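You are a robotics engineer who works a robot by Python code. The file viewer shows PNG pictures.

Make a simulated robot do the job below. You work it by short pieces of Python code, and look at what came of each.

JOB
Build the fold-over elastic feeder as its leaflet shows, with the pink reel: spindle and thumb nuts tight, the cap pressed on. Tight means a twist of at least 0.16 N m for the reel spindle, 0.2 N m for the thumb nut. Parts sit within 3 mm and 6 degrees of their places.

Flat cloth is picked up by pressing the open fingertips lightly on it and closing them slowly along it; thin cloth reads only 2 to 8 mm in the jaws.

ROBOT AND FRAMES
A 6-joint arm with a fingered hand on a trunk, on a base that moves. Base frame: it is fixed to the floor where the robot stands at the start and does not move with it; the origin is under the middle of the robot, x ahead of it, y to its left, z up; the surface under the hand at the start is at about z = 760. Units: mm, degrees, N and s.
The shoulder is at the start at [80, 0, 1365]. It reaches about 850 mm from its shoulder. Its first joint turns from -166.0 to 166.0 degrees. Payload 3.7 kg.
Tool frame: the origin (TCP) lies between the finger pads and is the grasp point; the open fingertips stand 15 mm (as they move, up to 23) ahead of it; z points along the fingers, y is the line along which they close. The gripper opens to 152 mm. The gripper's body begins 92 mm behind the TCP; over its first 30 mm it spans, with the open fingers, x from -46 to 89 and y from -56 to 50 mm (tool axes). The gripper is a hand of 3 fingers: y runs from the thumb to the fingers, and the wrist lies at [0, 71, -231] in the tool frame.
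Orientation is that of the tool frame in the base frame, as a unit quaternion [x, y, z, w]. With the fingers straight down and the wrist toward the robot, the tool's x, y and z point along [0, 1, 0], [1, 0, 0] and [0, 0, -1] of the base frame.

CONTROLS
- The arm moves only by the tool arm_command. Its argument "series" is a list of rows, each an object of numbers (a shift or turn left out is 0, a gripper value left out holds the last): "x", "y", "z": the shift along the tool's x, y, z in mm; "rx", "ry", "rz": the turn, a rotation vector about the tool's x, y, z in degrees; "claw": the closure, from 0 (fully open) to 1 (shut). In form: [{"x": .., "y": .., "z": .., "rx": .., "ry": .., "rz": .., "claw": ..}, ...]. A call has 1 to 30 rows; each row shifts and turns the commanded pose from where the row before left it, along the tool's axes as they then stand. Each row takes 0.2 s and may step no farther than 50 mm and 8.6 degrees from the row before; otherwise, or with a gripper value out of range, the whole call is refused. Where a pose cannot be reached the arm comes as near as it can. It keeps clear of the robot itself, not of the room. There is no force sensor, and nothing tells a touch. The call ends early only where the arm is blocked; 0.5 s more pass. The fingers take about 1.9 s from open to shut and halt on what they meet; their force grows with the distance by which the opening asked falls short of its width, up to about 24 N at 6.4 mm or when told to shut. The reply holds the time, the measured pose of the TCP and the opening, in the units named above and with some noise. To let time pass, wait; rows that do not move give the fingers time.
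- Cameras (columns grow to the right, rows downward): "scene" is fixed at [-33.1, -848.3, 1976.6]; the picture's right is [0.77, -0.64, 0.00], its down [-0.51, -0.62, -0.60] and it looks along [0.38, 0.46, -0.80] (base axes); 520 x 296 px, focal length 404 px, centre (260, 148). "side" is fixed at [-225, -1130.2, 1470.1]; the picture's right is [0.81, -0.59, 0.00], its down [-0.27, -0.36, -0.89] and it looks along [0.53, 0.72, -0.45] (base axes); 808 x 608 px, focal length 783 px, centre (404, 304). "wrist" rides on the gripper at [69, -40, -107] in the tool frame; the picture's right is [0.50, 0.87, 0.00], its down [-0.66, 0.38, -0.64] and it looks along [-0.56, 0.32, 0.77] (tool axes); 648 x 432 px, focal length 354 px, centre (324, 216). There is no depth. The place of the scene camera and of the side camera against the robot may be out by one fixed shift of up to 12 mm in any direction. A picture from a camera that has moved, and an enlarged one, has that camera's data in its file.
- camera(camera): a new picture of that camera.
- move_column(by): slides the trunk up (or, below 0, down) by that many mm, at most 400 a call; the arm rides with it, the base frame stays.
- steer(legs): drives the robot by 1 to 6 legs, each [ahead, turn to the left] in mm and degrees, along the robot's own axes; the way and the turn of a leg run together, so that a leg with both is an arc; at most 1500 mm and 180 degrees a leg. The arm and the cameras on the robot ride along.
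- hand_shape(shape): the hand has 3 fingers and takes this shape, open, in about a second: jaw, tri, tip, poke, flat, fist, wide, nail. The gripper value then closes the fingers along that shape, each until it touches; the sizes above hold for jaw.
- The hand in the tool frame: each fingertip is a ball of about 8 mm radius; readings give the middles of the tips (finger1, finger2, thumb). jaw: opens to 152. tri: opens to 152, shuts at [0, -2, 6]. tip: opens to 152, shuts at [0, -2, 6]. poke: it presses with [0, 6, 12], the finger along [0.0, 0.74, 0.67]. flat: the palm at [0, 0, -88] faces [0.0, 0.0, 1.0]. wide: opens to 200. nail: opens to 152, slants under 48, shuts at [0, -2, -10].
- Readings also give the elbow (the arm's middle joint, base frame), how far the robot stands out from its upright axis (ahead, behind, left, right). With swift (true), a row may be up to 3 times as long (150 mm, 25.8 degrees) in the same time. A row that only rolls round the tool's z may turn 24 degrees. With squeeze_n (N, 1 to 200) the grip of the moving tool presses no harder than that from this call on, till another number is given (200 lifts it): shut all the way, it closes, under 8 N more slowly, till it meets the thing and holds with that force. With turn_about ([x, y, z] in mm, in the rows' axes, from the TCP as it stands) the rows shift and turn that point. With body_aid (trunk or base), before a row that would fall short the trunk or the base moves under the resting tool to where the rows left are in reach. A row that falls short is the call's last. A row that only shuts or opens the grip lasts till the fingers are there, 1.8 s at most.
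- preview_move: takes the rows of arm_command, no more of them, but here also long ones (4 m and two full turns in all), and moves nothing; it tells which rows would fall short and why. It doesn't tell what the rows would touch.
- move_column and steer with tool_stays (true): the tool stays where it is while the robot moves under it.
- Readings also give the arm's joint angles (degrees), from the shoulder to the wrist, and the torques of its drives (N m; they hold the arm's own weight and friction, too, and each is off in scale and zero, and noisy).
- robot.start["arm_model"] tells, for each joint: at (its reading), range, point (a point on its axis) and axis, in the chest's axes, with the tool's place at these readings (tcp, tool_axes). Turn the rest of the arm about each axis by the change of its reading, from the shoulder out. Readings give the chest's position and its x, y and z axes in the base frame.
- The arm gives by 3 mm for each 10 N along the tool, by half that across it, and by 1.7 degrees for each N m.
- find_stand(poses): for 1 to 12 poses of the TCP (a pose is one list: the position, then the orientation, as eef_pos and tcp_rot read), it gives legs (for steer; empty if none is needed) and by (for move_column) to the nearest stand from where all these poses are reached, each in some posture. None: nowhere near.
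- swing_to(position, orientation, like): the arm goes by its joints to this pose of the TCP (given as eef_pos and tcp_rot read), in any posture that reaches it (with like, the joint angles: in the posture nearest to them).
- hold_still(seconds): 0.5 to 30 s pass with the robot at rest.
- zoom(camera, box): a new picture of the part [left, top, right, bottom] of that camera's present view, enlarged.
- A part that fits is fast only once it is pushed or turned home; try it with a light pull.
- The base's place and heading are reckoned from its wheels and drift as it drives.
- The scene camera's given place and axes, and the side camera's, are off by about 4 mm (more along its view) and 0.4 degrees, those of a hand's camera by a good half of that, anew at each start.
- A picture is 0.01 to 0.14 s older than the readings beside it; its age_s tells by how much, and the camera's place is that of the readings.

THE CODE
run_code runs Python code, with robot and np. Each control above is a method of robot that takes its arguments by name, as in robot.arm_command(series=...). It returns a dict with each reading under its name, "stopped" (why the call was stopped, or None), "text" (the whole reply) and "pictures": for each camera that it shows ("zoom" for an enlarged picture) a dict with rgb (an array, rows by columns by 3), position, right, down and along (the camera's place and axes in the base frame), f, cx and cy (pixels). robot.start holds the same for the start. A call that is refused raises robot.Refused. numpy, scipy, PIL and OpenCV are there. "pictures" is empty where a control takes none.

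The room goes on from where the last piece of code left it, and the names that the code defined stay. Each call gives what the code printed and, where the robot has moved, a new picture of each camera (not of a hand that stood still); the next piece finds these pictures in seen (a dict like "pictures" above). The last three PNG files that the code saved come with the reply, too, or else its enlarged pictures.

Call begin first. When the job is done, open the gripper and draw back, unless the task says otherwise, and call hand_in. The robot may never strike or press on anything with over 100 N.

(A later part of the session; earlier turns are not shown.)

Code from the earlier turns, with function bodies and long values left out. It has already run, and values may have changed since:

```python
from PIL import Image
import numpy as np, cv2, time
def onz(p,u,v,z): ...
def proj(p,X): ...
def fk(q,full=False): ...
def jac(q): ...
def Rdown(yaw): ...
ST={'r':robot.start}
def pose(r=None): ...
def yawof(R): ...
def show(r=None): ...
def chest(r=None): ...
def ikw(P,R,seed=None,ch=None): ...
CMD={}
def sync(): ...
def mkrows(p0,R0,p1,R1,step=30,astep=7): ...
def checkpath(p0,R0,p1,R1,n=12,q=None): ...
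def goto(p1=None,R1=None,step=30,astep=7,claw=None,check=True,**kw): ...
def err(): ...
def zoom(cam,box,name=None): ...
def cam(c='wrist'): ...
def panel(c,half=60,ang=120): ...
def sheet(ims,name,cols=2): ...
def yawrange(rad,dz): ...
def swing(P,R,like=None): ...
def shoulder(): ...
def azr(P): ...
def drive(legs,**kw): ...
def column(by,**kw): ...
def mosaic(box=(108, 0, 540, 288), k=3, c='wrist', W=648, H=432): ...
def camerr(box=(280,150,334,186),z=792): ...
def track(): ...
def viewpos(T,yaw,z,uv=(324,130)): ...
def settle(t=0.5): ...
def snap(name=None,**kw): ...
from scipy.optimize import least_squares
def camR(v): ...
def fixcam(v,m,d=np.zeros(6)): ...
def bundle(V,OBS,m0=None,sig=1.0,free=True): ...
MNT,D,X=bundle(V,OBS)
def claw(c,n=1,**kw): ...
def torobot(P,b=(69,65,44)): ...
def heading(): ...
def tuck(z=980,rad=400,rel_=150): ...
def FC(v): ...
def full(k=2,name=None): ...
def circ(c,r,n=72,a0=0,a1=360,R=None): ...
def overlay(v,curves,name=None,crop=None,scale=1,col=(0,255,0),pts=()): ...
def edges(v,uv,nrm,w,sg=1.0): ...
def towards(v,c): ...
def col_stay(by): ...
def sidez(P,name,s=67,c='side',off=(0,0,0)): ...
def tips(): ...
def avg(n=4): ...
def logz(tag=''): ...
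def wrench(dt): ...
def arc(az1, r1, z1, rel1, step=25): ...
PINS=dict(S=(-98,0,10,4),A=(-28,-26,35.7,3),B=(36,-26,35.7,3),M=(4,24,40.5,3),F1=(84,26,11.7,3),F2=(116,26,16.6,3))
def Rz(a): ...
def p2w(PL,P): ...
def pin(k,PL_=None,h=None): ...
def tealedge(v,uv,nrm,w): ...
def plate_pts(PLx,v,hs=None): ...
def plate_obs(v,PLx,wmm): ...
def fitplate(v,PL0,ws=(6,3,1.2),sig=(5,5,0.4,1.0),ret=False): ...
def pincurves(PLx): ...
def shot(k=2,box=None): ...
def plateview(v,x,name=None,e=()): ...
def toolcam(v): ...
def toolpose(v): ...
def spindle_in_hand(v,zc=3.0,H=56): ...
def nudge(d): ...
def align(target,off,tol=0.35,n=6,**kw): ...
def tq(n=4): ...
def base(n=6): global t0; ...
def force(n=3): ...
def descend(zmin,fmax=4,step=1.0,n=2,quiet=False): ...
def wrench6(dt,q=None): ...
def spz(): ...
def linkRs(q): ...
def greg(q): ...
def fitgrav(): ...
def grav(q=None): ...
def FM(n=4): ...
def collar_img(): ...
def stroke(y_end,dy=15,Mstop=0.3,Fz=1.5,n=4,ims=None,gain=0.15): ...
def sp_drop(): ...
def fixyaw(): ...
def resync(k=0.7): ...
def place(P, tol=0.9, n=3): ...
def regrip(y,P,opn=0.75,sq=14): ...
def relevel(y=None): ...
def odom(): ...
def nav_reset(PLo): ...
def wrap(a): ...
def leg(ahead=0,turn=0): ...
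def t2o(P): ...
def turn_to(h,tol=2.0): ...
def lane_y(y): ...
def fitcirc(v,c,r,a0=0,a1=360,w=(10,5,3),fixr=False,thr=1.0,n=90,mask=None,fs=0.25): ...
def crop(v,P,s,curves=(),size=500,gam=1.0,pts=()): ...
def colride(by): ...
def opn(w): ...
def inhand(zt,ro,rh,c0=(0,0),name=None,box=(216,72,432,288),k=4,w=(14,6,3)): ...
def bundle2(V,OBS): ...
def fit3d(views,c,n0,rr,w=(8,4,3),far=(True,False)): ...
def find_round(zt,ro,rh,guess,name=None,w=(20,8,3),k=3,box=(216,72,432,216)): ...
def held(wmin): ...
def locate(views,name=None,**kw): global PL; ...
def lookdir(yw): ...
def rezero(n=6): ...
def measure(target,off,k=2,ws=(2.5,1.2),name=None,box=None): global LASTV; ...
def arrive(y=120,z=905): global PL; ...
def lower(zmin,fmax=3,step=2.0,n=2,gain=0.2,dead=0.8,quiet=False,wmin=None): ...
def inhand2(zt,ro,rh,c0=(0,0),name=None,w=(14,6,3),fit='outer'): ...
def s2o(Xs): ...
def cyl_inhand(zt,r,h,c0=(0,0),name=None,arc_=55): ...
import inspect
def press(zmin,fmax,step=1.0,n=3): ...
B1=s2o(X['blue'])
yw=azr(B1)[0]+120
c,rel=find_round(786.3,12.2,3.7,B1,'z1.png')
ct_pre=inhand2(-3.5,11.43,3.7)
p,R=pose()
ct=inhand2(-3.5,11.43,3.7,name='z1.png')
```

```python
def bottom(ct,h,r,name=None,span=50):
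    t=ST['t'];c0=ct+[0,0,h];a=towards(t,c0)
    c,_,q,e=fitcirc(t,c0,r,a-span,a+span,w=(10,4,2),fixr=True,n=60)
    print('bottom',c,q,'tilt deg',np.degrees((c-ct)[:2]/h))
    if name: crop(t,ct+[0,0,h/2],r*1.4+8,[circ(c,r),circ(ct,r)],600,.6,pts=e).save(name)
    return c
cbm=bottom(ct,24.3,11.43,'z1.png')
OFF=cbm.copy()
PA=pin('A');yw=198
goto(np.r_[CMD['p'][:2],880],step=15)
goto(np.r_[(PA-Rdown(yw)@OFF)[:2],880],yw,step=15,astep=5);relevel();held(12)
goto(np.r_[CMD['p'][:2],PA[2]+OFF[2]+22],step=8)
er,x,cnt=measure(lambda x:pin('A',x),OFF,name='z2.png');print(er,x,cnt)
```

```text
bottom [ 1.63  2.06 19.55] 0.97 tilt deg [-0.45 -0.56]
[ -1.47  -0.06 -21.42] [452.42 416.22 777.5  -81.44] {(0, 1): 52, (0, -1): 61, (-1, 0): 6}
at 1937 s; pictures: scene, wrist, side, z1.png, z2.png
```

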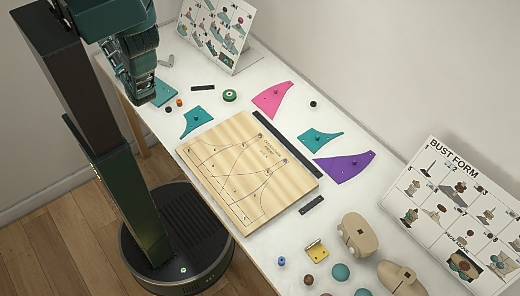

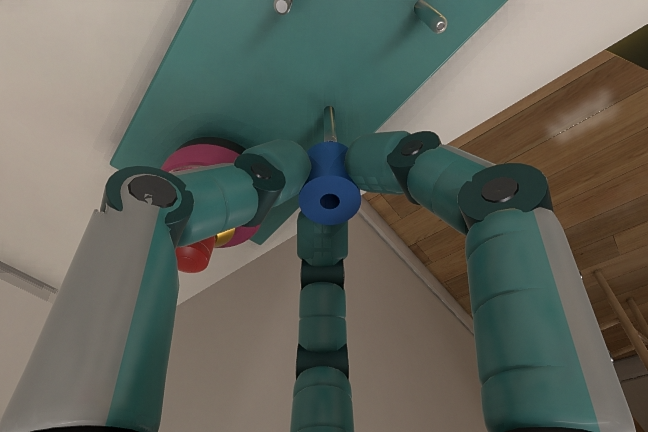

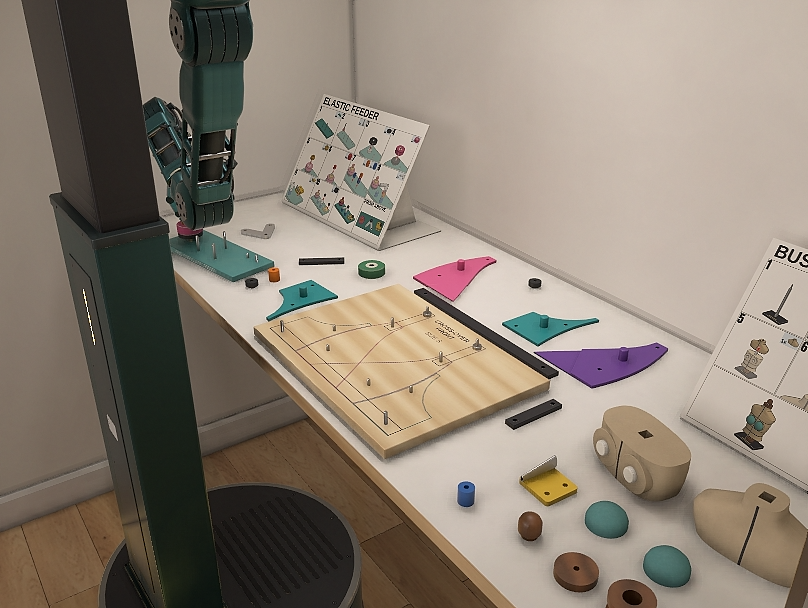

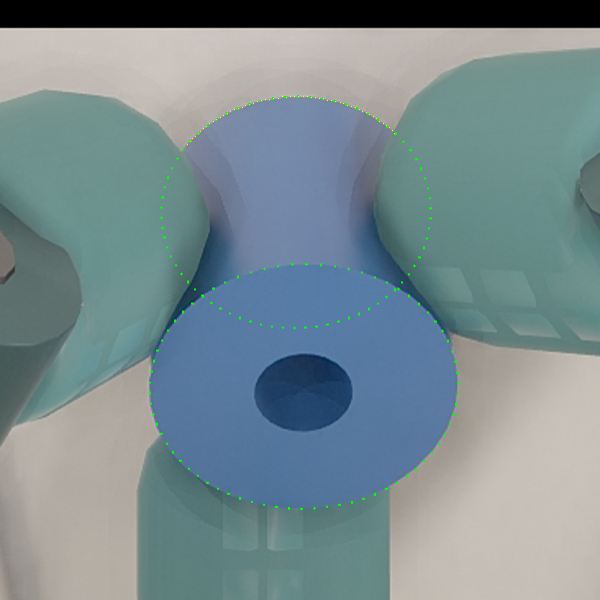

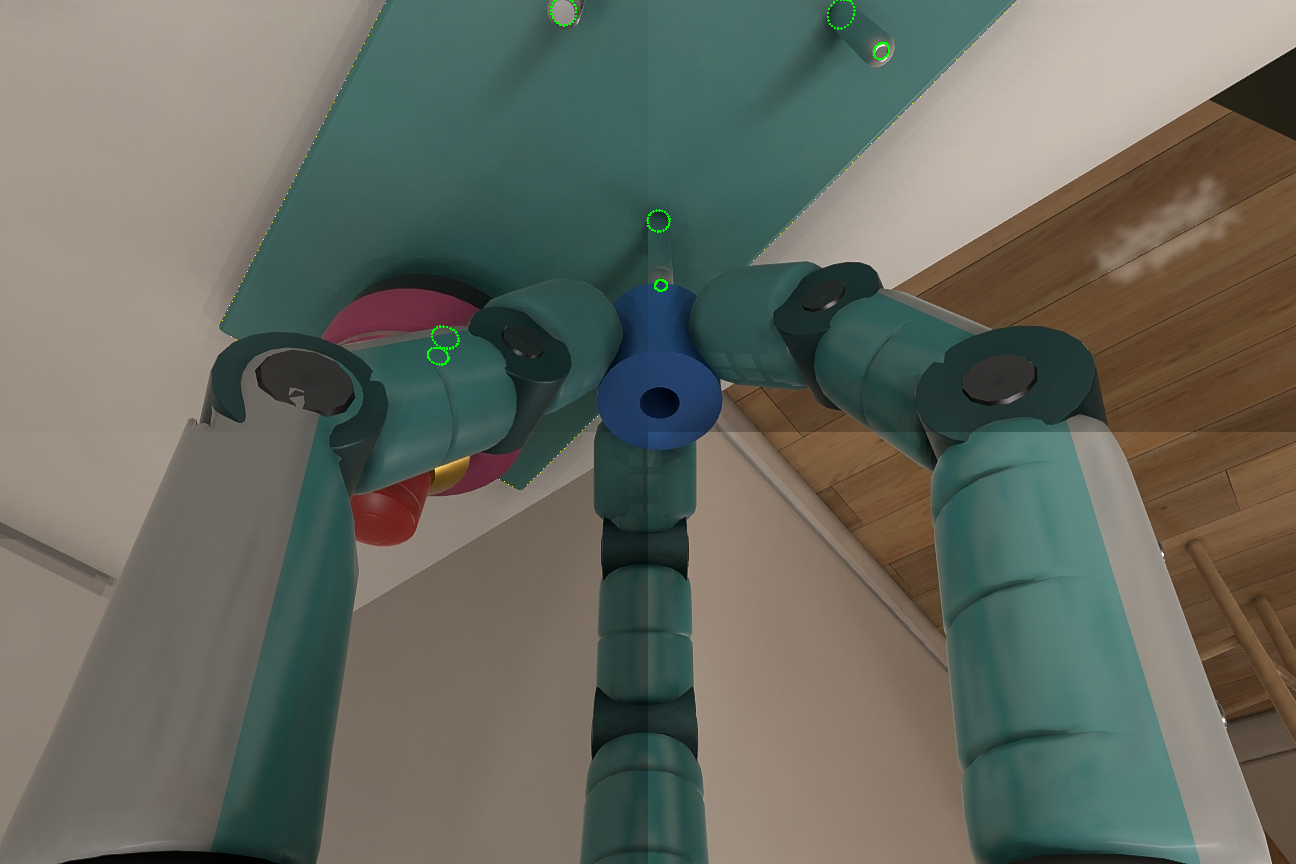

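```python
nudge(np.r_[er[:2],0]);goto(CMD['p']+[0,0,-17],step=5,check=False)
er=align(lambda x:pin('A',x),OFF,tol=.5,name='z2.png')
rezero()
F=lower(CMD['p'][2]-12,fmax=2.5,step=1.5)
show()
```

```text
align [-0.69 -0.69 -5.31] plate [452.61 416.4  778.37 -81.44] {(0, 1): 53, (0, -1): 57, (-1, 0): 4}
align [ 0.27 -0.43 -5.03] plate [452.62 415.51 778.26 -81.35] {(0, 1): 52, (0, -1): 57, (-1, 0): 5}
align [ 1.    0.22 -4.76] plate [453.2  416.13 778.01 -81.42] {(0, 1): 52, (0, -1): 57, (-1, 0): 6}
align [ 0.25  0.81 -4.61] plate [452.71 416.04 777.6  -81.38] {(0, 1): 53, (0, -1): 59, (-1, 0): 7}
align [-0.92 -0.12 -4.68] plate [452.97 415.75 777.5  -81.46] {(0, 1): 53, (0, -1): 56, (-1, 0): 4}
align [-0.26  0.52 -4.53] plate [451.62 415.34 777.17 -81.36] {(0, 1): 53, (0, -1): 58, (-1, 0): 5}
z 836.7 [424.4 443.5 836.6] F [ 0.06  0.03 -0.12] 17.7
z 835.2 [425.4 442.6 835.5] F [ 0.35 -0.34  0.19] 17.9
z 833.7 [424.2 441.9 833.3] F [ 0.33 -0.21 -0.09] 17.8
z 832.2 [424.9 442.4 832.4] F [-0.28  0.4   0.09] 17.7
z 830.7 [425.6 443.4 831.3] F [-0.45 -0.25 -0.12] 17.7
z 829.2 [424.3 442.6 829.5] F [ 0.3  -0.54 -0.66] 17.7
z 827.7 [423.  442.3 827.6] F [ 0.64 -0.29 -0.82] 17.7
z 826.2 [423.7 442.8 826.7] F [ 0.17  0.25 -0.  ] 17.7
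t 1963.5 p [423.7 442.8 826.7] yaw -161.9 z [ -0.2  -0.3 -57.3] open 17.7 q [-87.9, 15.3, 0.0, 99.7, -36.4, -95.9, -122.8] base [249.1, 49.5, -2.5] chest [249.1, 49.5, 1298.8]
at 1963 s; pictures: scene, wrist, side, z2.png
```

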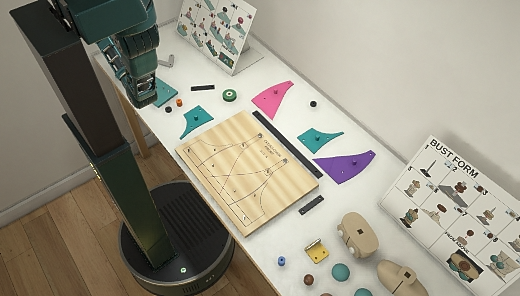

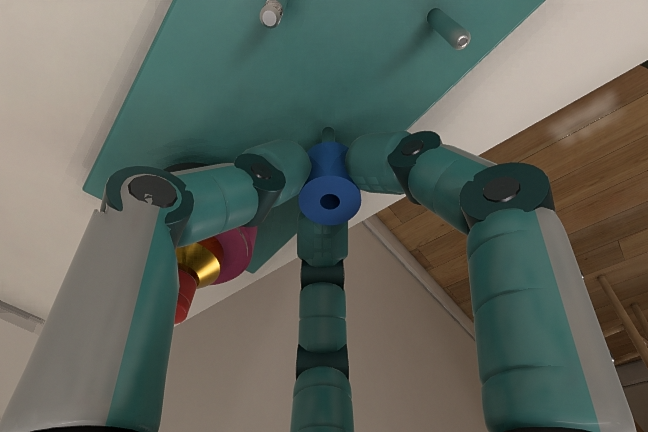

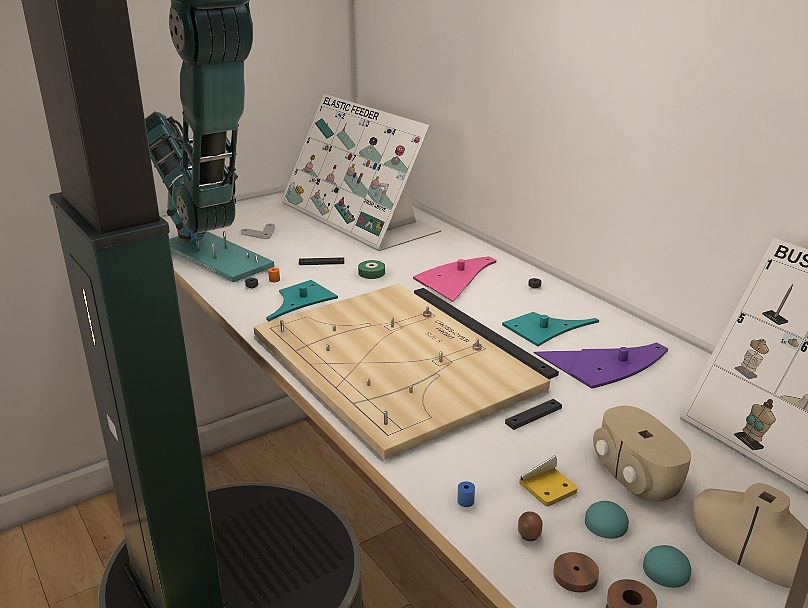

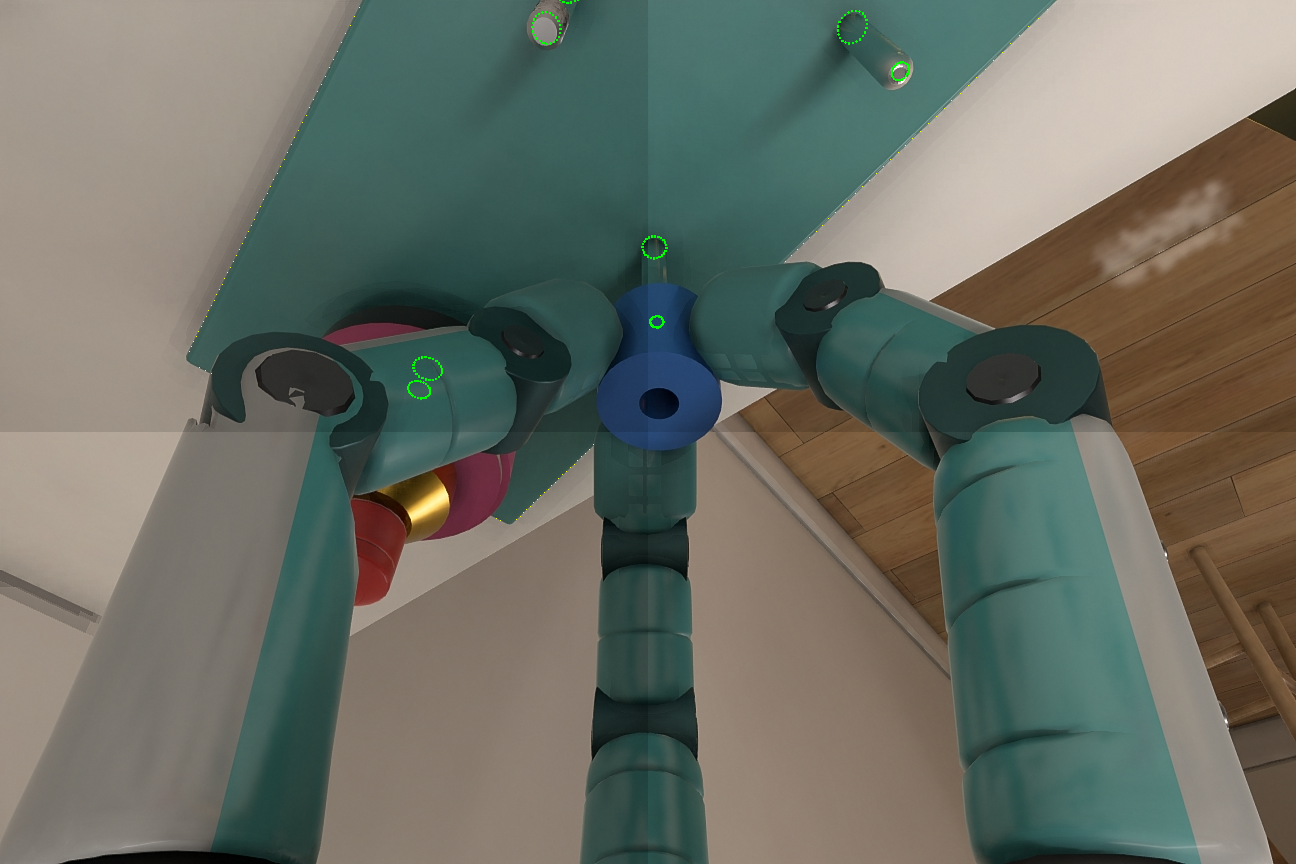

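```python
F=lower(800,fmax=2.5,step=3)
if F[2]<2: F=lower(794,fmax=2.0,step=1)
show()
v=shot(3,(216,72,432,216));Image.fromarray(v['rgb']).save('z1.png')
```

```text
z 823.2 [423.7 442.3 821.2] F [ 0.3   0.71 -0.82] 17.3
z 820.2 [423.6 442.3 819.6] F [ 0.22 -0.06 -0.11] 17.4
z 817.2 [423.1 443.7 817.2] F [ 0.06 -0.46 -0.18] 17.3
z 814.2 [424.5 442.4 812.9] F [-0.12 -0.71  0.26] 17.7
z 811.2 [424.  442.1 810.9] F [0.07 0.06 0.26] 18.0
z 808.2 [422.8 442.9 808.3] F [ 0.43  0.02 -0.41] 17.9
z 805.2 [423.4 442.4 803.3] F [-0.15 -0.44 -0.18] 17.9
z 802.2 [423.7 442.7 801.7] F [ 0.24 -0.22  0.48] 18.4
z 800.0 [423.7 443.6 799.1] F [-0.13 -0.11  0.22] 17.9
z 799.0 [424.8 440.9 798.8] F [ 0.43  0.13 -0.77] 18.0
z 798.0 [422.9 442.6 797.2] F [-0.13  0.23  1.11] 18.0
z 797.0 [422.9 442.6 796.9] F [-0.06  0.33  1.36] 18.4
z 796.0 [422.6 442.9 796.8] F [0.31 0.11 2.69] 18.0
stop F [-0.04 -0.21  2.51]
t 1987.9 p [422.6 442.9 796.8] yaw -161.9 z [ -0.2  -0.3 -57.3] open 17.9 q [-87.9, 14.1, 0.0, 94.8, -36.2, -91.0, -119.2] base [249.1, 49.5, -2.5] chest [247.6, 50.4, 1298.7]
at 1988 s; pictures: scene, wrist, side, z1.png
```

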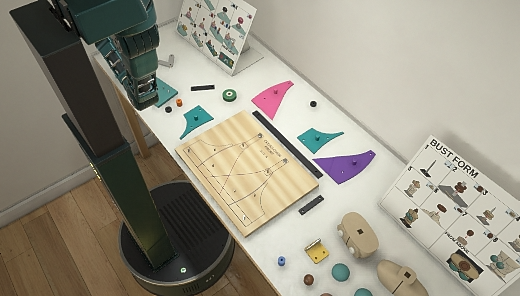

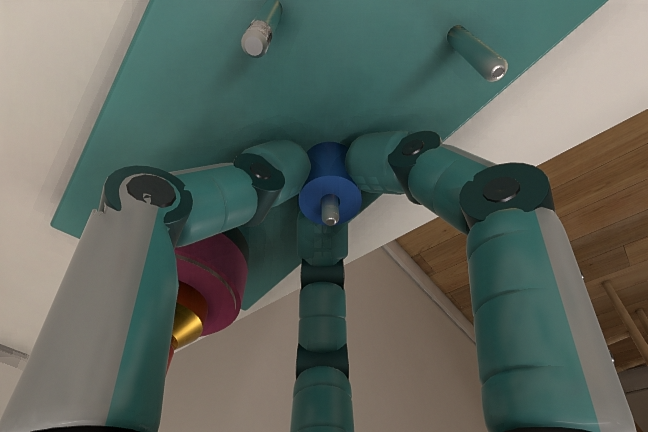

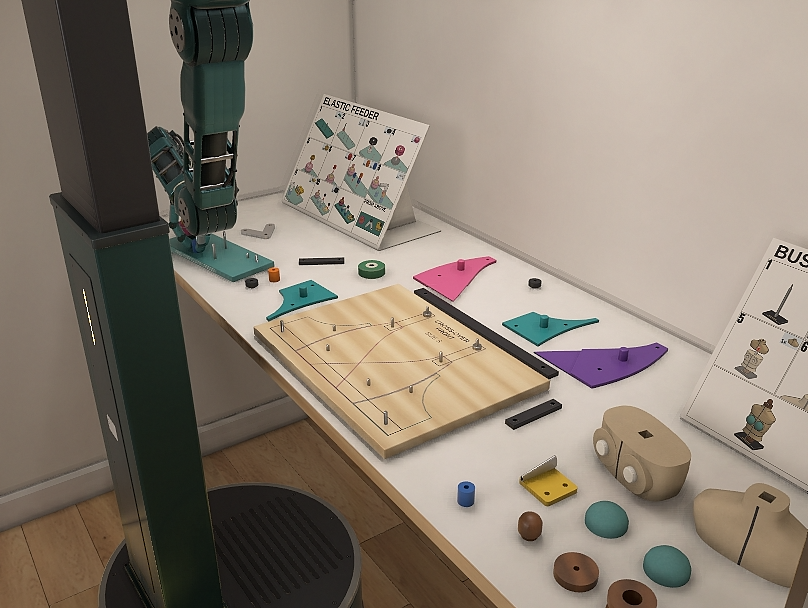

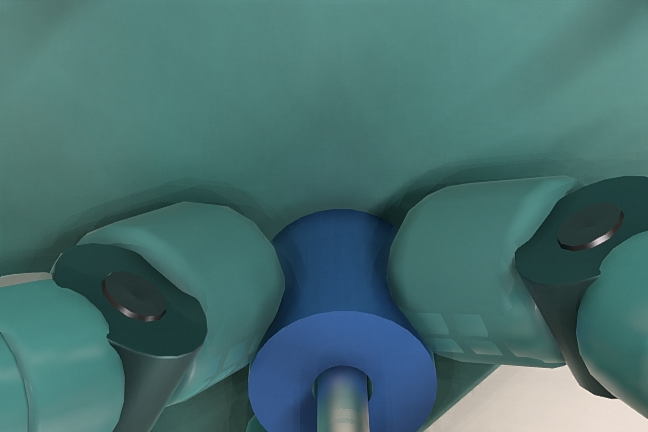

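```python
nudge([0,0,0.8]);opn(36);settle();resync(0.7)
goto(np.r_[CMD['p'][:2],905],step=10,check=False);opn(50)
N2=np.array([900.9,-129.2,777]);a,r_=azr(N2);print(a,r_, t2o([847,-118]))
c0,CA=chest()
for dz in [0,-40,-80,-120,-160]:
    out=[]
    for rel in [100,120,140,155]:
        ok=[]
        for z in [775,830,900]:
            q,e=ikw(np.r_[N2[:2],z],Rdown(a+rel),ch=(c0+[0,0,dz],CA));ok.append(round(e,1))
        out.append((rel,ok,np.round(q).tolist()))
    print(dz);[print('  ',o) for o in out]
print(robot.start['arm_model'])
```

```text
-17.071856098466174 599.2694082630951 [ 894.62 -125.57    0.  ]
0
   (100, [np.float64(55.7), np.float64(33.2), np.float64(8.5)], [8.0, 77.0, 0.0, 2.0, -41.0, -72.0, -80.0])
   (120, [np.float64(33.8), np.float64(10.4), np.float64(0.0)], [9.0, 56.0, 0.0, 40.0, -37.0, -80.0, -112.0])
   (140, [np.float64(17.4), np.float64(0.0), np.float64(0.0)], [10.0, 50.0, 0.0, 53.0, -28.0, -74.0, -134.0])
   (155, [np.float64(4.3), np.float64(0.0), np.float64(0.0)], [12.0, 47.0, 0.0, 58.0, -19.0, -70.0, -151.0])
-40
   (100, [np.float64(39.1), np.float64(17.2), np.float64(0.0)], [8.0, 76.0, 0.0, 3.0, -41.0, -80.0, -86.0])
   (120, [np.float64(14.1), np.float64(0.0), np.float64(0.0)], [9.0, 57.0, 0.0, 47.0, -36.0, -86.0, -117.0])
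   (140, [np.float64(0.0), np.float64(0.0), np.float64(0.0)], [10.0, 52.0, 0.0, 58.0, -27.0, -80.0, -138.0])
   (155, [np.float64(0.0), np.float64(0.0), np.float64(0.0)], [12.0, 49.0, 0.0, 64.0, -18.0, -77.0, -153.0])
-80
   (100, [np.float64(23.1), np.float64(4.7), np.float64(0.0)], [8.0, 67.0, 0.0, 34.0, -40.0, -96.0, -99.0])
   (120, [np.float64(0.0), np.float64(0.0), np.float64(0.0)], [9.0, 59.0, 0.0, 52.0, -36.0, -92.0, -121.0])
   (140, [np.float64(0.0), np.float64(0.0), np.float64(0.0)], [10.0, 54.0, 0.0, 62.0, -27.0, -86.0, -141.0])
   (155, [np.float64(0.0), np.float64(0.0), np.float64(0.0)], [12.0, 52.0, 0.0, 67.0, -18.0, -83.0, -155.0])
-120
   (100, [np.float64(10.7), np.float64(0.0), np.float64(0.0)], [8.0, 69.0, 0.0, 38.0, -41.0, -101.0, -104.0])
   (120, [np.float64(0.0), np.float64(0.0), np.float64(0.0)], [9.0, 62.0, 0.0, 55.0, -36.0, -96.0, -124.0])
   (140, [np.float64(0.0), np.float64(0.0), np.float64(0.0)], [10.0, 57.0, 0.0, 64.0, -27.0, -91.0, -143.0])
   (155, [np.float64(0.0), np.float64(0.0), np.float64(0.0)], [12.0, 55.0, 0.0, 69.0, -18.0, -88.0, -157.0])
-160
   (100, [np.float64(0.0), np.float64(0.0), np.float64(0.0)], [8.0, 72.0, 0.0, 40.0, -42.0, -105.0, -107.0])
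   (120, [np.float64(0.0), np.float64(0.0), np.float64(0.0)], [9.0, 65.0, 0.0, 56.0, -37.0, -100.0, -127.0])
   (140, [np.float64(0.0), np.float64(0.0), np.float64(0.0)], [10.0, 61.0, 0.0, 65.0, -27.0, -95.0, -145.0])
   (155, [np.float64(0.0), np.float64(0.0), np.float64(0.0)], [12.0, 59.0, 0.0, 70.0, -18.0, -92.0, -158.0])
{'at': [-32.18, 77.31, 0.0, 2.29, 21.9, -113.4, 34.8], 'range': [[-164.0, 164.0], [-66.0, 124.0], [0.0, 0.0], [2.0, 147.0], [-164.0, 164.0], [-115.0, 55.0], [-172.0, 172.0]], 'point': [[79.9, -0.2, 98.3], [79.9, -0.2, 0.1], [164.5, 53.0, -22.4], [368.3, 181.3, -40.7], [432.7, 221.8, -90.2], [580.8, 315.0, -122.3], [535.8, 315.0, -175.9]], 'axis': [[0.0, 0.0001, -1.0], [0.5325, -0.8464, -0.0001], [0.0, 0.0, 0.0], [0.5325, -0.8464, -0.0001], [0.8325, 0.5238, -0.1803], [0.4372, -0.8211, -0.3669], [-0.643, -0.0001, -0.7659]], 'slides': [False, False, False, False, False, False, False], 'tcp': [510.1, 314.9, -352.9], 'tool_axes': [[0.0, 1.0, -0.0001], [1.0, 0.0, -0.0002], [-0.0002, -0.0001, -1.0]]}
at 1994 s; pictures: scene, wrist, side
```

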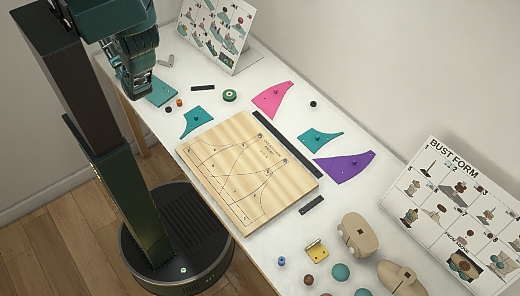

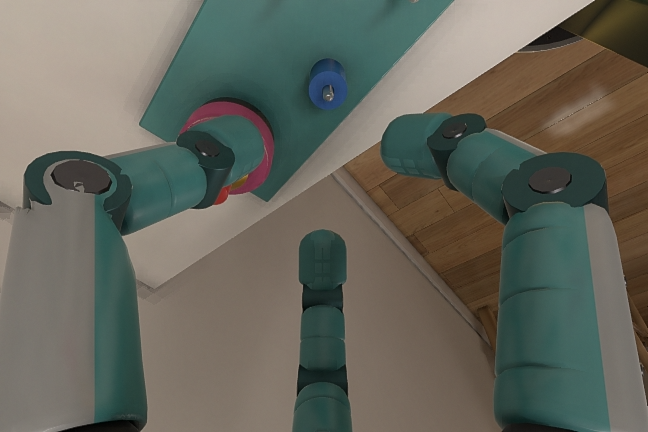

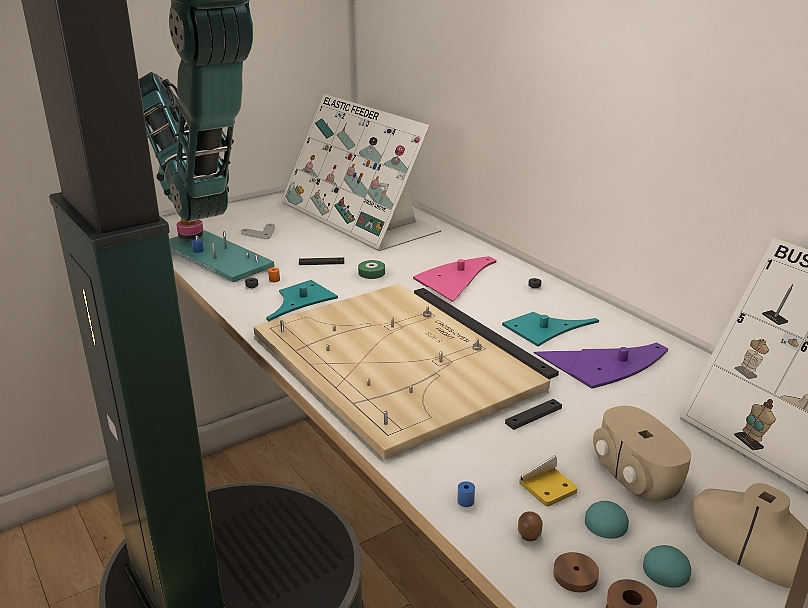

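```python
arc(40,440,930,130)
arc(-18,500,930,137)
col_stay(-100)
goto([N2[0]-70,N2[1]-10,880],118,step=20);relevel();settle()
v1=shot();Image.fromarray(v1['rgb']).save('z1.png');show()
print(proj(v1,N2))
```

```text
col [248.2, 50.6, 1201.6] (array([5.04, 1.28, 2.  ]), array([0.08, 0.14, 0.18]))
t 2008.4 p [ 836.8 -137.2  881.6] yaw 118.0 z [  0.1  -0.2 -57.3] open 50.7 q [11.9, 44.0, 0.0, 83.6, -28.9, -97.0, -143.8] base [249.1, 49.5, -2.5] chest [248.3, 50.6, 1201.6]
[499.62 303.87]
at 2008 s; pictures: scene, wrist, side, z1.png
```

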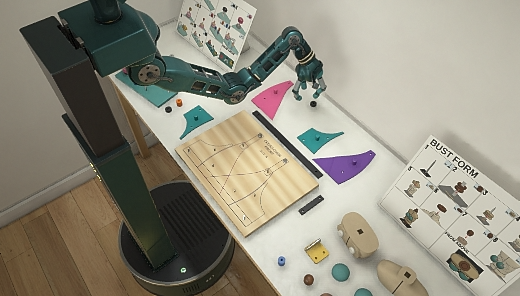

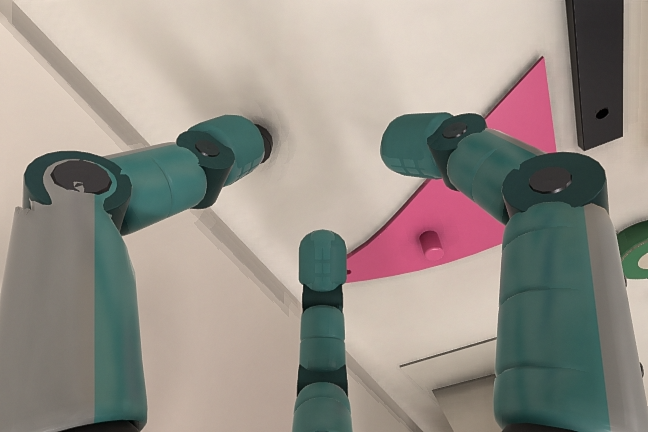

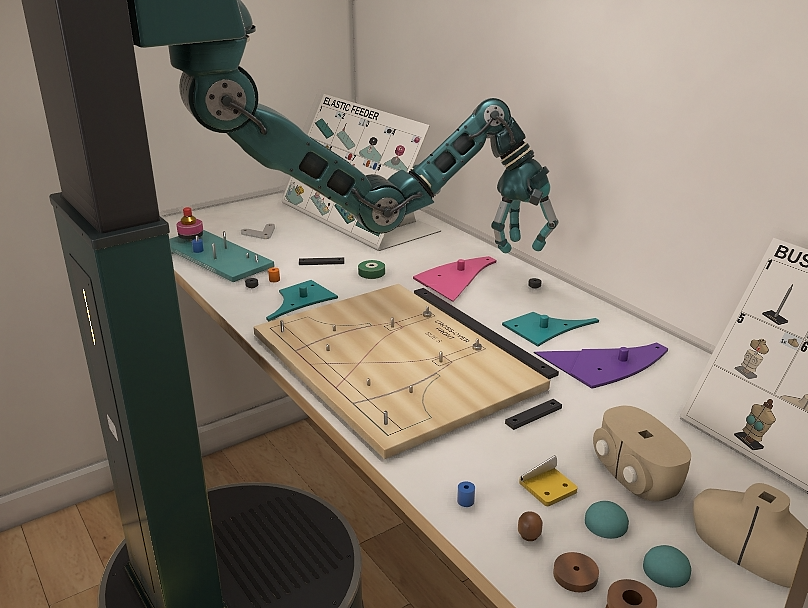

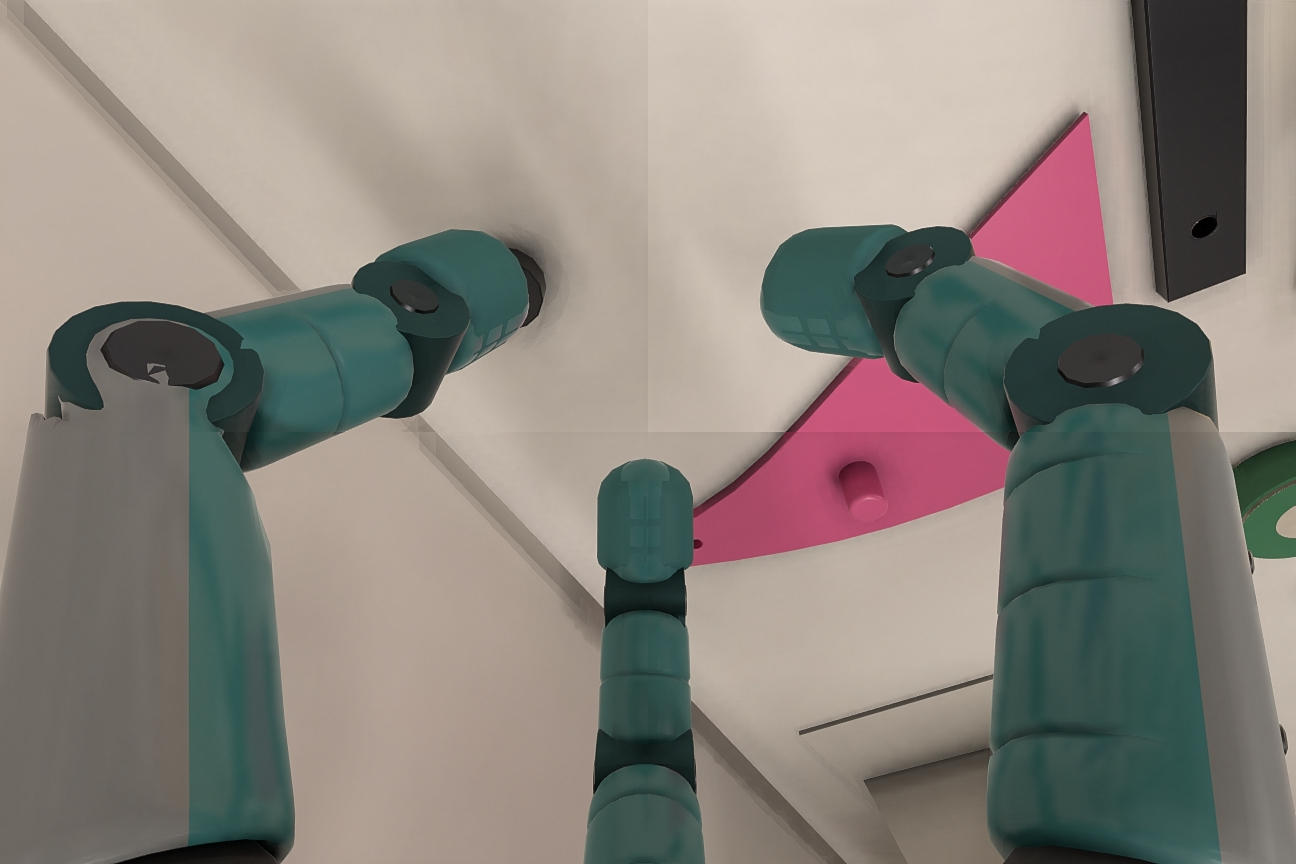

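```python
for uv in [(40,10),(170,150),(295,282),(435,440),(600,607),(700,710)]: print(onz(v1,*uv,762))
print([k for k in ST['r'].keys()], ST['r'].get('elbow'))
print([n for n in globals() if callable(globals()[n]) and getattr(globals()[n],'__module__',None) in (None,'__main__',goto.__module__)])
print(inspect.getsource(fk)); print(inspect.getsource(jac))
```

```text
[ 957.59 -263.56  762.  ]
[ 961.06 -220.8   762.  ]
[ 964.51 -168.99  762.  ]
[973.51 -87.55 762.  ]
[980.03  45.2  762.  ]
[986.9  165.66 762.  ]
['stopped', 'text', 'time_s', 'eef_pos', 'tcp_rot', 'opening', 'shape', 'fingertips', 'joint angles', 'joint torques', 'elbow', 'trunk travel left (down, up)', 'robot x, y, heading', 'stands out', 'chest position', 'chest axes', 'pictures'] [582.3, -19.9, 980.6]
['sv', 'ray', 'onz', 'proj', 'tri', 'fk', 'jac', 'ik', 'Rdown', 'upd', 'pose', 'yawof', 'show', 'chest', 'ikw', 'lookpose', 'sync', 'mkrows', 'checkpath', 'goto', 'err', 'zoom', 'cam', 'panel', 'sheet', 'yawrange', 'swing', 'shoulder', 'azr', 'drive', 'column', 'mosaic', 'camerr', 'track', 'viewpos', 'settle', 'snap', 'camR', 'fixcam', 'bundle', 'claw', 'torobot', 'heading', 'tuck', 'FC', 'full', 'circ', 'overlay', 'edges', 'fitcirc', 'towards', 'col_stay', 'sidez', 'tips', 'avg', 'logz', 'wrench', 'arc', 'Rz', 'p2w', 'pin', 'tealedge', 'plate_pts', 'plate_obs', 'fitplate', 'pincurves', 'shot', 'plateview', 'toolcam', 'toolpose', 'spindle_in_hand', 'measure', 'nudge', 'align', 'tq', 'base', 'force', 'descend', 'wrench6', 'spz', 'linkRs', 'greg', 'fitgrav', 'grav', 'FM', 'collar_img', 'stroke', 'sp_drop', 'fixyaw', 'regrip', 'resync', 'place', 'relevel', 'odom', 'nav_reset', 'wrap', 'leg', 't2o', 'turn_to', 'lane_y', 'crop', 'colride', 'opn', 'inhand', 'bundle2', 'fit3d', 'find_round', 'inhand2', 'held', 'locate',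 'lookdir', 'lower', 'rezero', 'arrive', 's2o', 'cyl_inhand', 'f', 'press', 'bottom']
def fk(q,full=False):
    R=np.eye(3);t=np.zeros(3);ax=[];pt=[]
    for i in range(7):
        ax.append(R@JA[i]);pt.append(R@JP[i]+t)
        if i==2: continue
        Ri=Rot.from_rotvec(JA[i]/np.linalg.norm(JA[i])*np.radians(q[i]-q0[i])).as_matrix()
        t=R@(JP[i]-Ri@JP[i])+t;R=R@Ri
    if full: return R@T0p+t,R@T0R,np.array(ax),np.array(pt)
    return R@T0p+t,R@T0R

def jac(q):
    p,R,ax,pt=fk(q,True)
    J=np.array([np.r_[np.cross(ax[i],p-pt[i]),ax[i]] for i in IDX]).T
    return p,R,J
at 2008 s; pictures: none, as the robot has not moved
```

```python
c0,CA=chest()
q,e=ikw(np.r_[N2[:2],774],Rdown(118));p,R,ax,pt=fk(q,True);print(q,e,[c0+CA@x for x in pt[[3,5]]])
resync(1.0)
goto([N2[0]-12,N2[1]-3,880],step=15);goto([N2[0]-8,N2[1]-3,815],step=12);relevel();settle();show()
v1=shot(3,(216,72,432,216));Image.fromarray(v1['rgb']).save('z1.png')
print(proj(v1,N2),ST['r']['elbow'])
sidez([847,-118,860],'z2.png',s=110)
```

```text
[   9.59   51.1     0.     44.37  -31.59  -70.25 -125.82] 0.009364032435918634 [array([ 609.58,  -12.28, 1014.51]), array([ 867.68,  -66.87, 1004.62])]
t 2012.1 p [ 893.9 -133.2  813.3] yaw 118.0 z [  0.1  -0.2 -57.3] open 50.7 q [10.1, 49.8, 0.0, 55.9, -30.2, -78.7, -131.7] base [249.1, 49.5, -2.5] chest [248.3, 50.6, 1201.6]
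[300.34 270.29] [607.4, -14.9, 1007.0]
at 2013 s; pictures: scene, wrist, side, z1.png, z2.png
```

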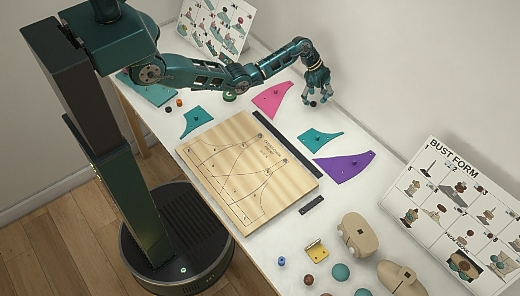

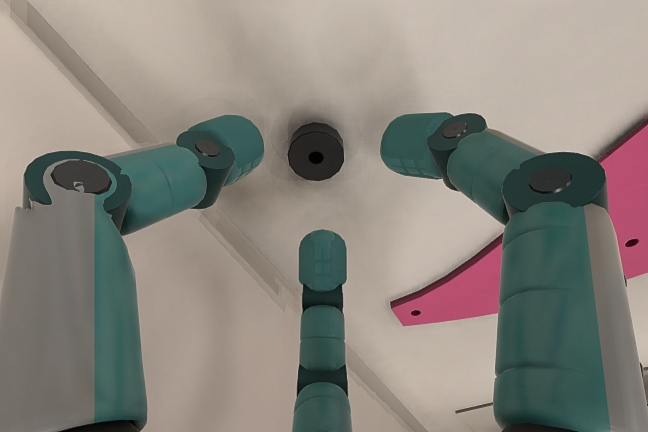

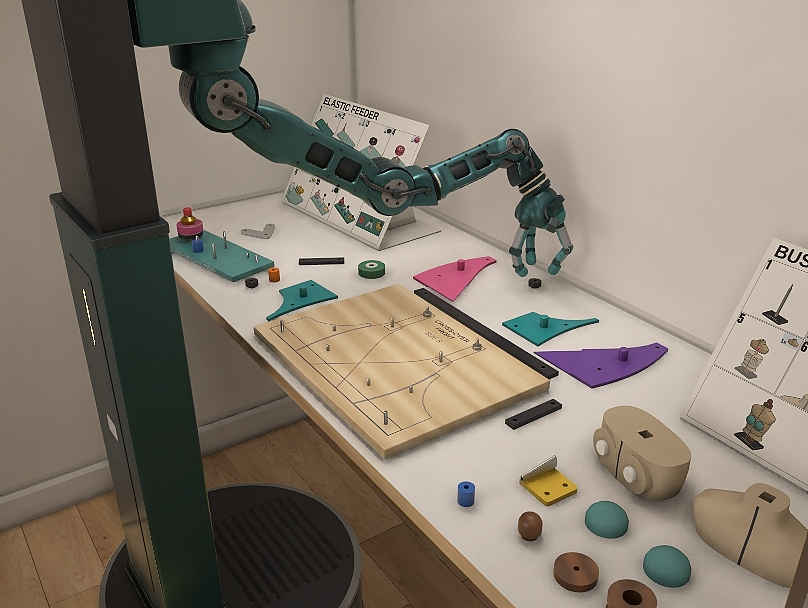

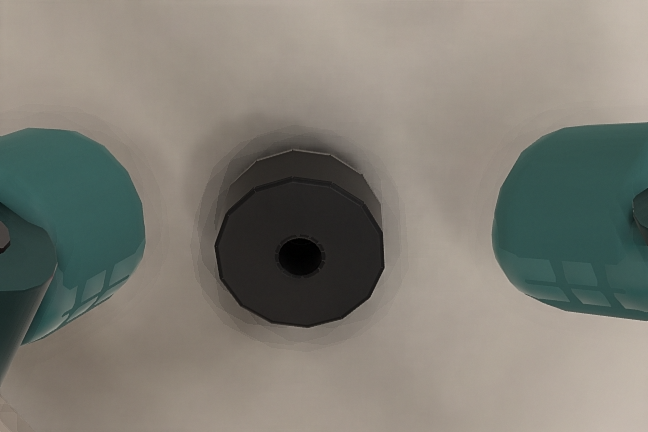

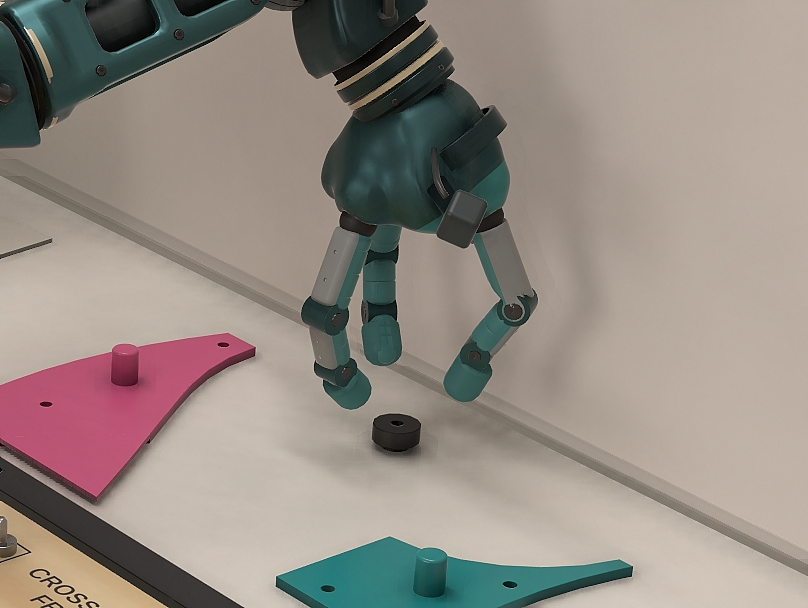

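```python
def fitnut(v,c,r=12.8,w=(14,6,3),name=None,a0=None,a1=None):
    c=np.array(c,float)
    ch,rh,q,e=fitcirc(v,c,2.9,w=w,fixr=True,thr=0.5);ch,rh,q,e=fitcirc(v,ch,2.9,w=(3,),thr=0.5)
    a=towards(v,ch)
    c2,r2,q2,e=fitcirc(v,ch,r,a+75 if a0 is None else a0,a+285 if a1 is None else a1,w=(8,4),n=140)
    Q=np.array([onz(v,*u,c2[2])[:2] for u in e])
    best=None
    for ph in range(0,30,5):
        def f(x):
            d=Q-x[:2];an=np.degrees(np.arctan2(d[:,1],d[:,0]));dl=(an-x[3]+15)%30-15
            return np.linalg.norm(d,axis=1)*np.cos(np.radians(dl))-x[2]
        s=least_squares(f,[c2[0],c2[1],r2*.985,ph],loss='cauchy',f_scale=0.1)
        if best is None or s.cost<best.cost: best=s
    x=best.x;cc=np.r_[x[:2],c2[2]]
    print('hole',ch,rh,q,'poly',cc,'apothem %.2f flat dir %.1f inl %.2f'%(x[2],x[3]%30,np.mean(abs(best.fun)<0.15)))
    if name:
        an=np.radians(x[3]+15+30*np.arange(13));V=cc+np.c_[np.cos(an),np.sin(an),0*an]*x[2]/np.cos(np.radians(15))
        crop(v,cc,22,[np.concatenate([np.linspace(V[i],V[i+1],6) for i in range(12)]),circ(ch,rh)],600,.5).save(name)
    return cc,x[2],x[3]%30,ch
g=onz(v1,300,256,776.5);print(g)
cN,ap,fd,ch=fitnut(v1,g,name='z1.png')
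p,R=toolpose(v1);print(cN-p)
```

```text
[ 899.73 -131.14  776.5 ]
hole [ 899.76 -130.91  776.5 ] 3.21 0.94 poly [ 899.79 -131.    776.5 ] apothem 13.01 flat dir 4.8 inl 0.66
[  5.95   3.17 -36.53]
at 2013 s; pictures: z1.png
```

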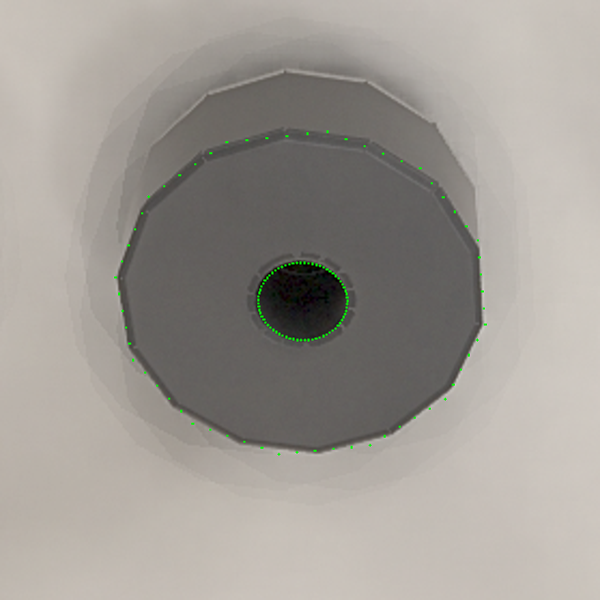

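```python
opn(44)
nudge(np.r_[(cN-p)[:2],0])
goto(np.r_[CMD['p'][:2],781+CMD['p'][2]-pose()[0][2]],step=8,check=False);settle()
def nut_in(zt,c0=(0,0),name=None,w=(20,8,3)):
    t=toolcam(shot(3,(216,108,432,252)));ST['t']=t
    ch,r2,q2,e=fitcirc(t,[c0[0],c0[1],zt],3.2,w=w,fixr=True,thr=0.5);ch,r2,q2,e=fitcirc(t,ch,3.2,w=(3,),thr=0.5)
    a=towards(t,ch)
    c,r,q,e=fitcirc(t,ch,13.1,a+60,a+300,w=(6,3),n=150,fs=0.3)
    C=t['position'];s=13.1/r;ct=C+s*(ch-C)
    print('hole',ch,r2,q2,'outer',c,r,q,'-> top centre',ct,'open',ST['r']['opening'])
    if name: crop(t,c,26,[circ(c,r),circ(ch,r2)],600,.5).save(name)
    return ct
ct=nut_in(4.5);p,R=pose();print(p)
nudge(R@np.r_[ct[:2],0]+[0,0,777.4-p[2]]);settle();print(pose()[0],err())
claw(1.0,squeeze_n=10);settle();print(tips(),ST['r']['opening'])
goto(CMD['p']+[0,0,24],step=4,check=False);settle()
ct=nut_in(1,name='z1.png');print(tips())
sidez([847,-118,800],'z2.png',s=40)
```

```text
hole [ 0.46 -0.75  4.5 ] 3.29 1.0 outer [ 0.56 -0.78  4.5 ] 13.14 1.0 -> top centre [ 0.67 -0.87  4.16] open 42.7
[ 898.9 -130.2  782. ]
[ 899.  -132.3  776.6] (array([ 0.33, -2.18, -0.5 ]), array([-0.22, -0.06,  0.02]))
[[ 17.9  10.9   6. ]
 [-15.9   9.3   5.8]
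 [  0.3 -17.2   5.6]] 21.8
hole [0.48 1.47 1.  ] 3.34 1.0 outer [0.63 1.42 1.  ] 13.26 0.93 -> top centre [ 1.31  0.97 -0.3 ] open 22.1
[[ 17.9  10.9   6. ]
 [-15.9   9.3   5.8]
 [  0.  -18.1   5.9]]
at 2022 s; pictures: scene, wrist, side, z1.png, z2.png
```

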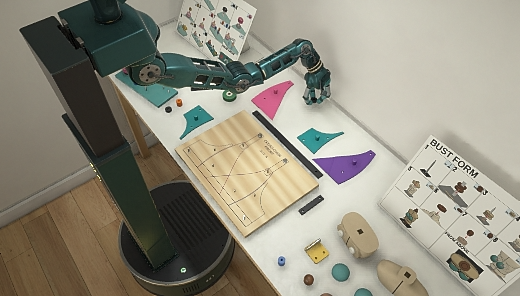

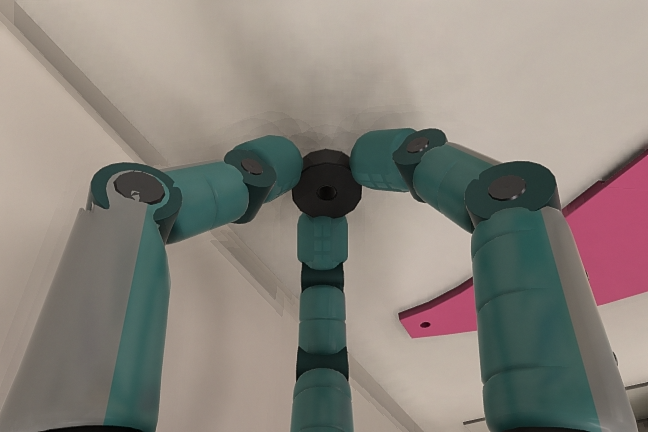

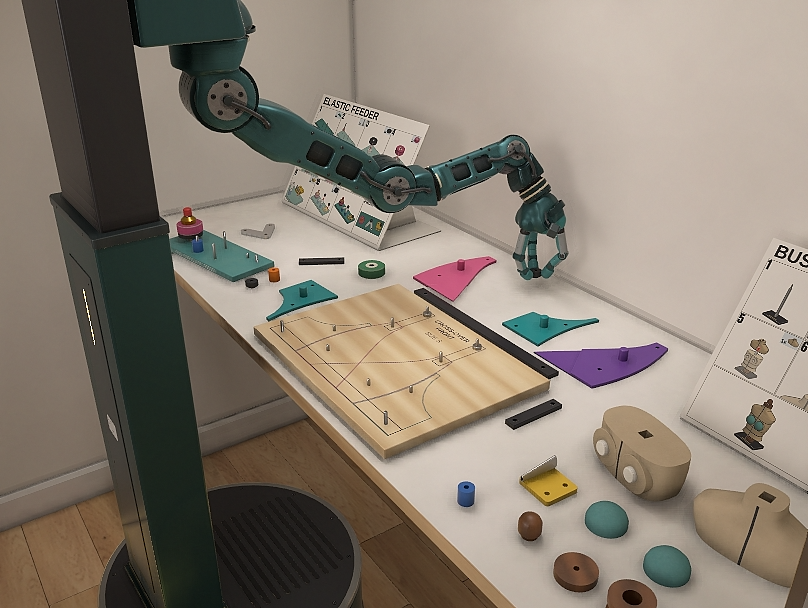

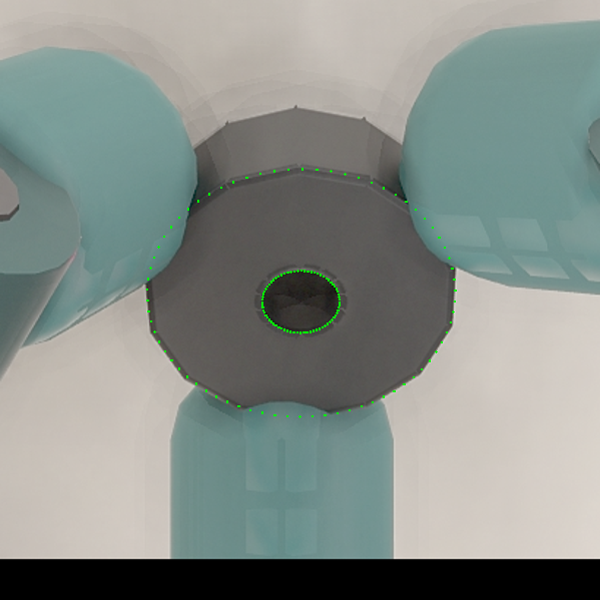

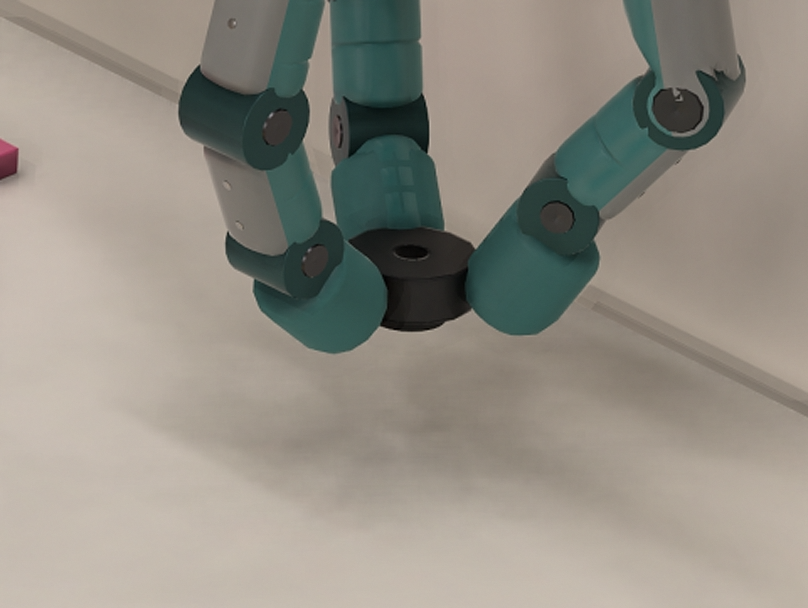

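```python
goto([N2[0]-60,N2[1]+5,850],step=12);held(17)
arc(-16,480,860,130,step=15);held(17)
colride(90);held(17);show()
SP=np.array([580,335,762.]);a,r_=azr(SP)
arc(a,r_,850,120,step=15);held(17);relevel()
place(np.r_[SP[:2],850])
goto(np.r_[SP[:2],783],step=8);settle();rezero()
F=lower(772,fmax=1.8,step=1);show()
```

```text
t 2028.0 p [789.9 -83.4 949. ] yaw 113.9 z [  0.2  -0.2 -57.3] open 22.4 q [6.3, 34.4, 0.0, 98.2, -34.2, -105.1, -139.9] base [249.1, 49.5, -2.5] chest [247.4, 51.1, 1289.1]
z 782.0 [579.7 334.3 782.1] F [ 0.03  0.27 -0.48] 22.1
z 781.0 [579.4 335.4 781.3] F [ 0.14 -0.65 -0.24] 22.1
z 780.0 [580.9 336.1 779.7] F [ 0.47 -0.12 -0.44] 22.1
z 779.0 [580.5 334.2 777.9] F [ 0.18 -0.26 -0.46] 22.1
z 778.0 [578.8 336.7 776.7] F [-0.2   0.05  0.34] 22.1
z 777.0 [580.6 334.6 778.4] F [0.03 0.05 0.08] 22.2
z 776.0 [580.  335.9 776.2] F [ 0.45 -0.19  0.85] 22.3
z 775.0 [580.  335.9 775.9] F [-0.32  0.24  2.06] 21.9
stop F [ 1.24 -0.08  1.7 ]
t 2061.1 p [580.  335.9 775.9] yaw 168.6 z [  0.    0.2 -57.3] open 21.8 q [-61.1, 10.0, 0.0, 98.0, -37.0, -91.6, -116.4] base [249.1, 49.5, -2.5] chest [247.3, 51.1, 1289.1]
at 2061 s; pictures: scene, wrist, side
```

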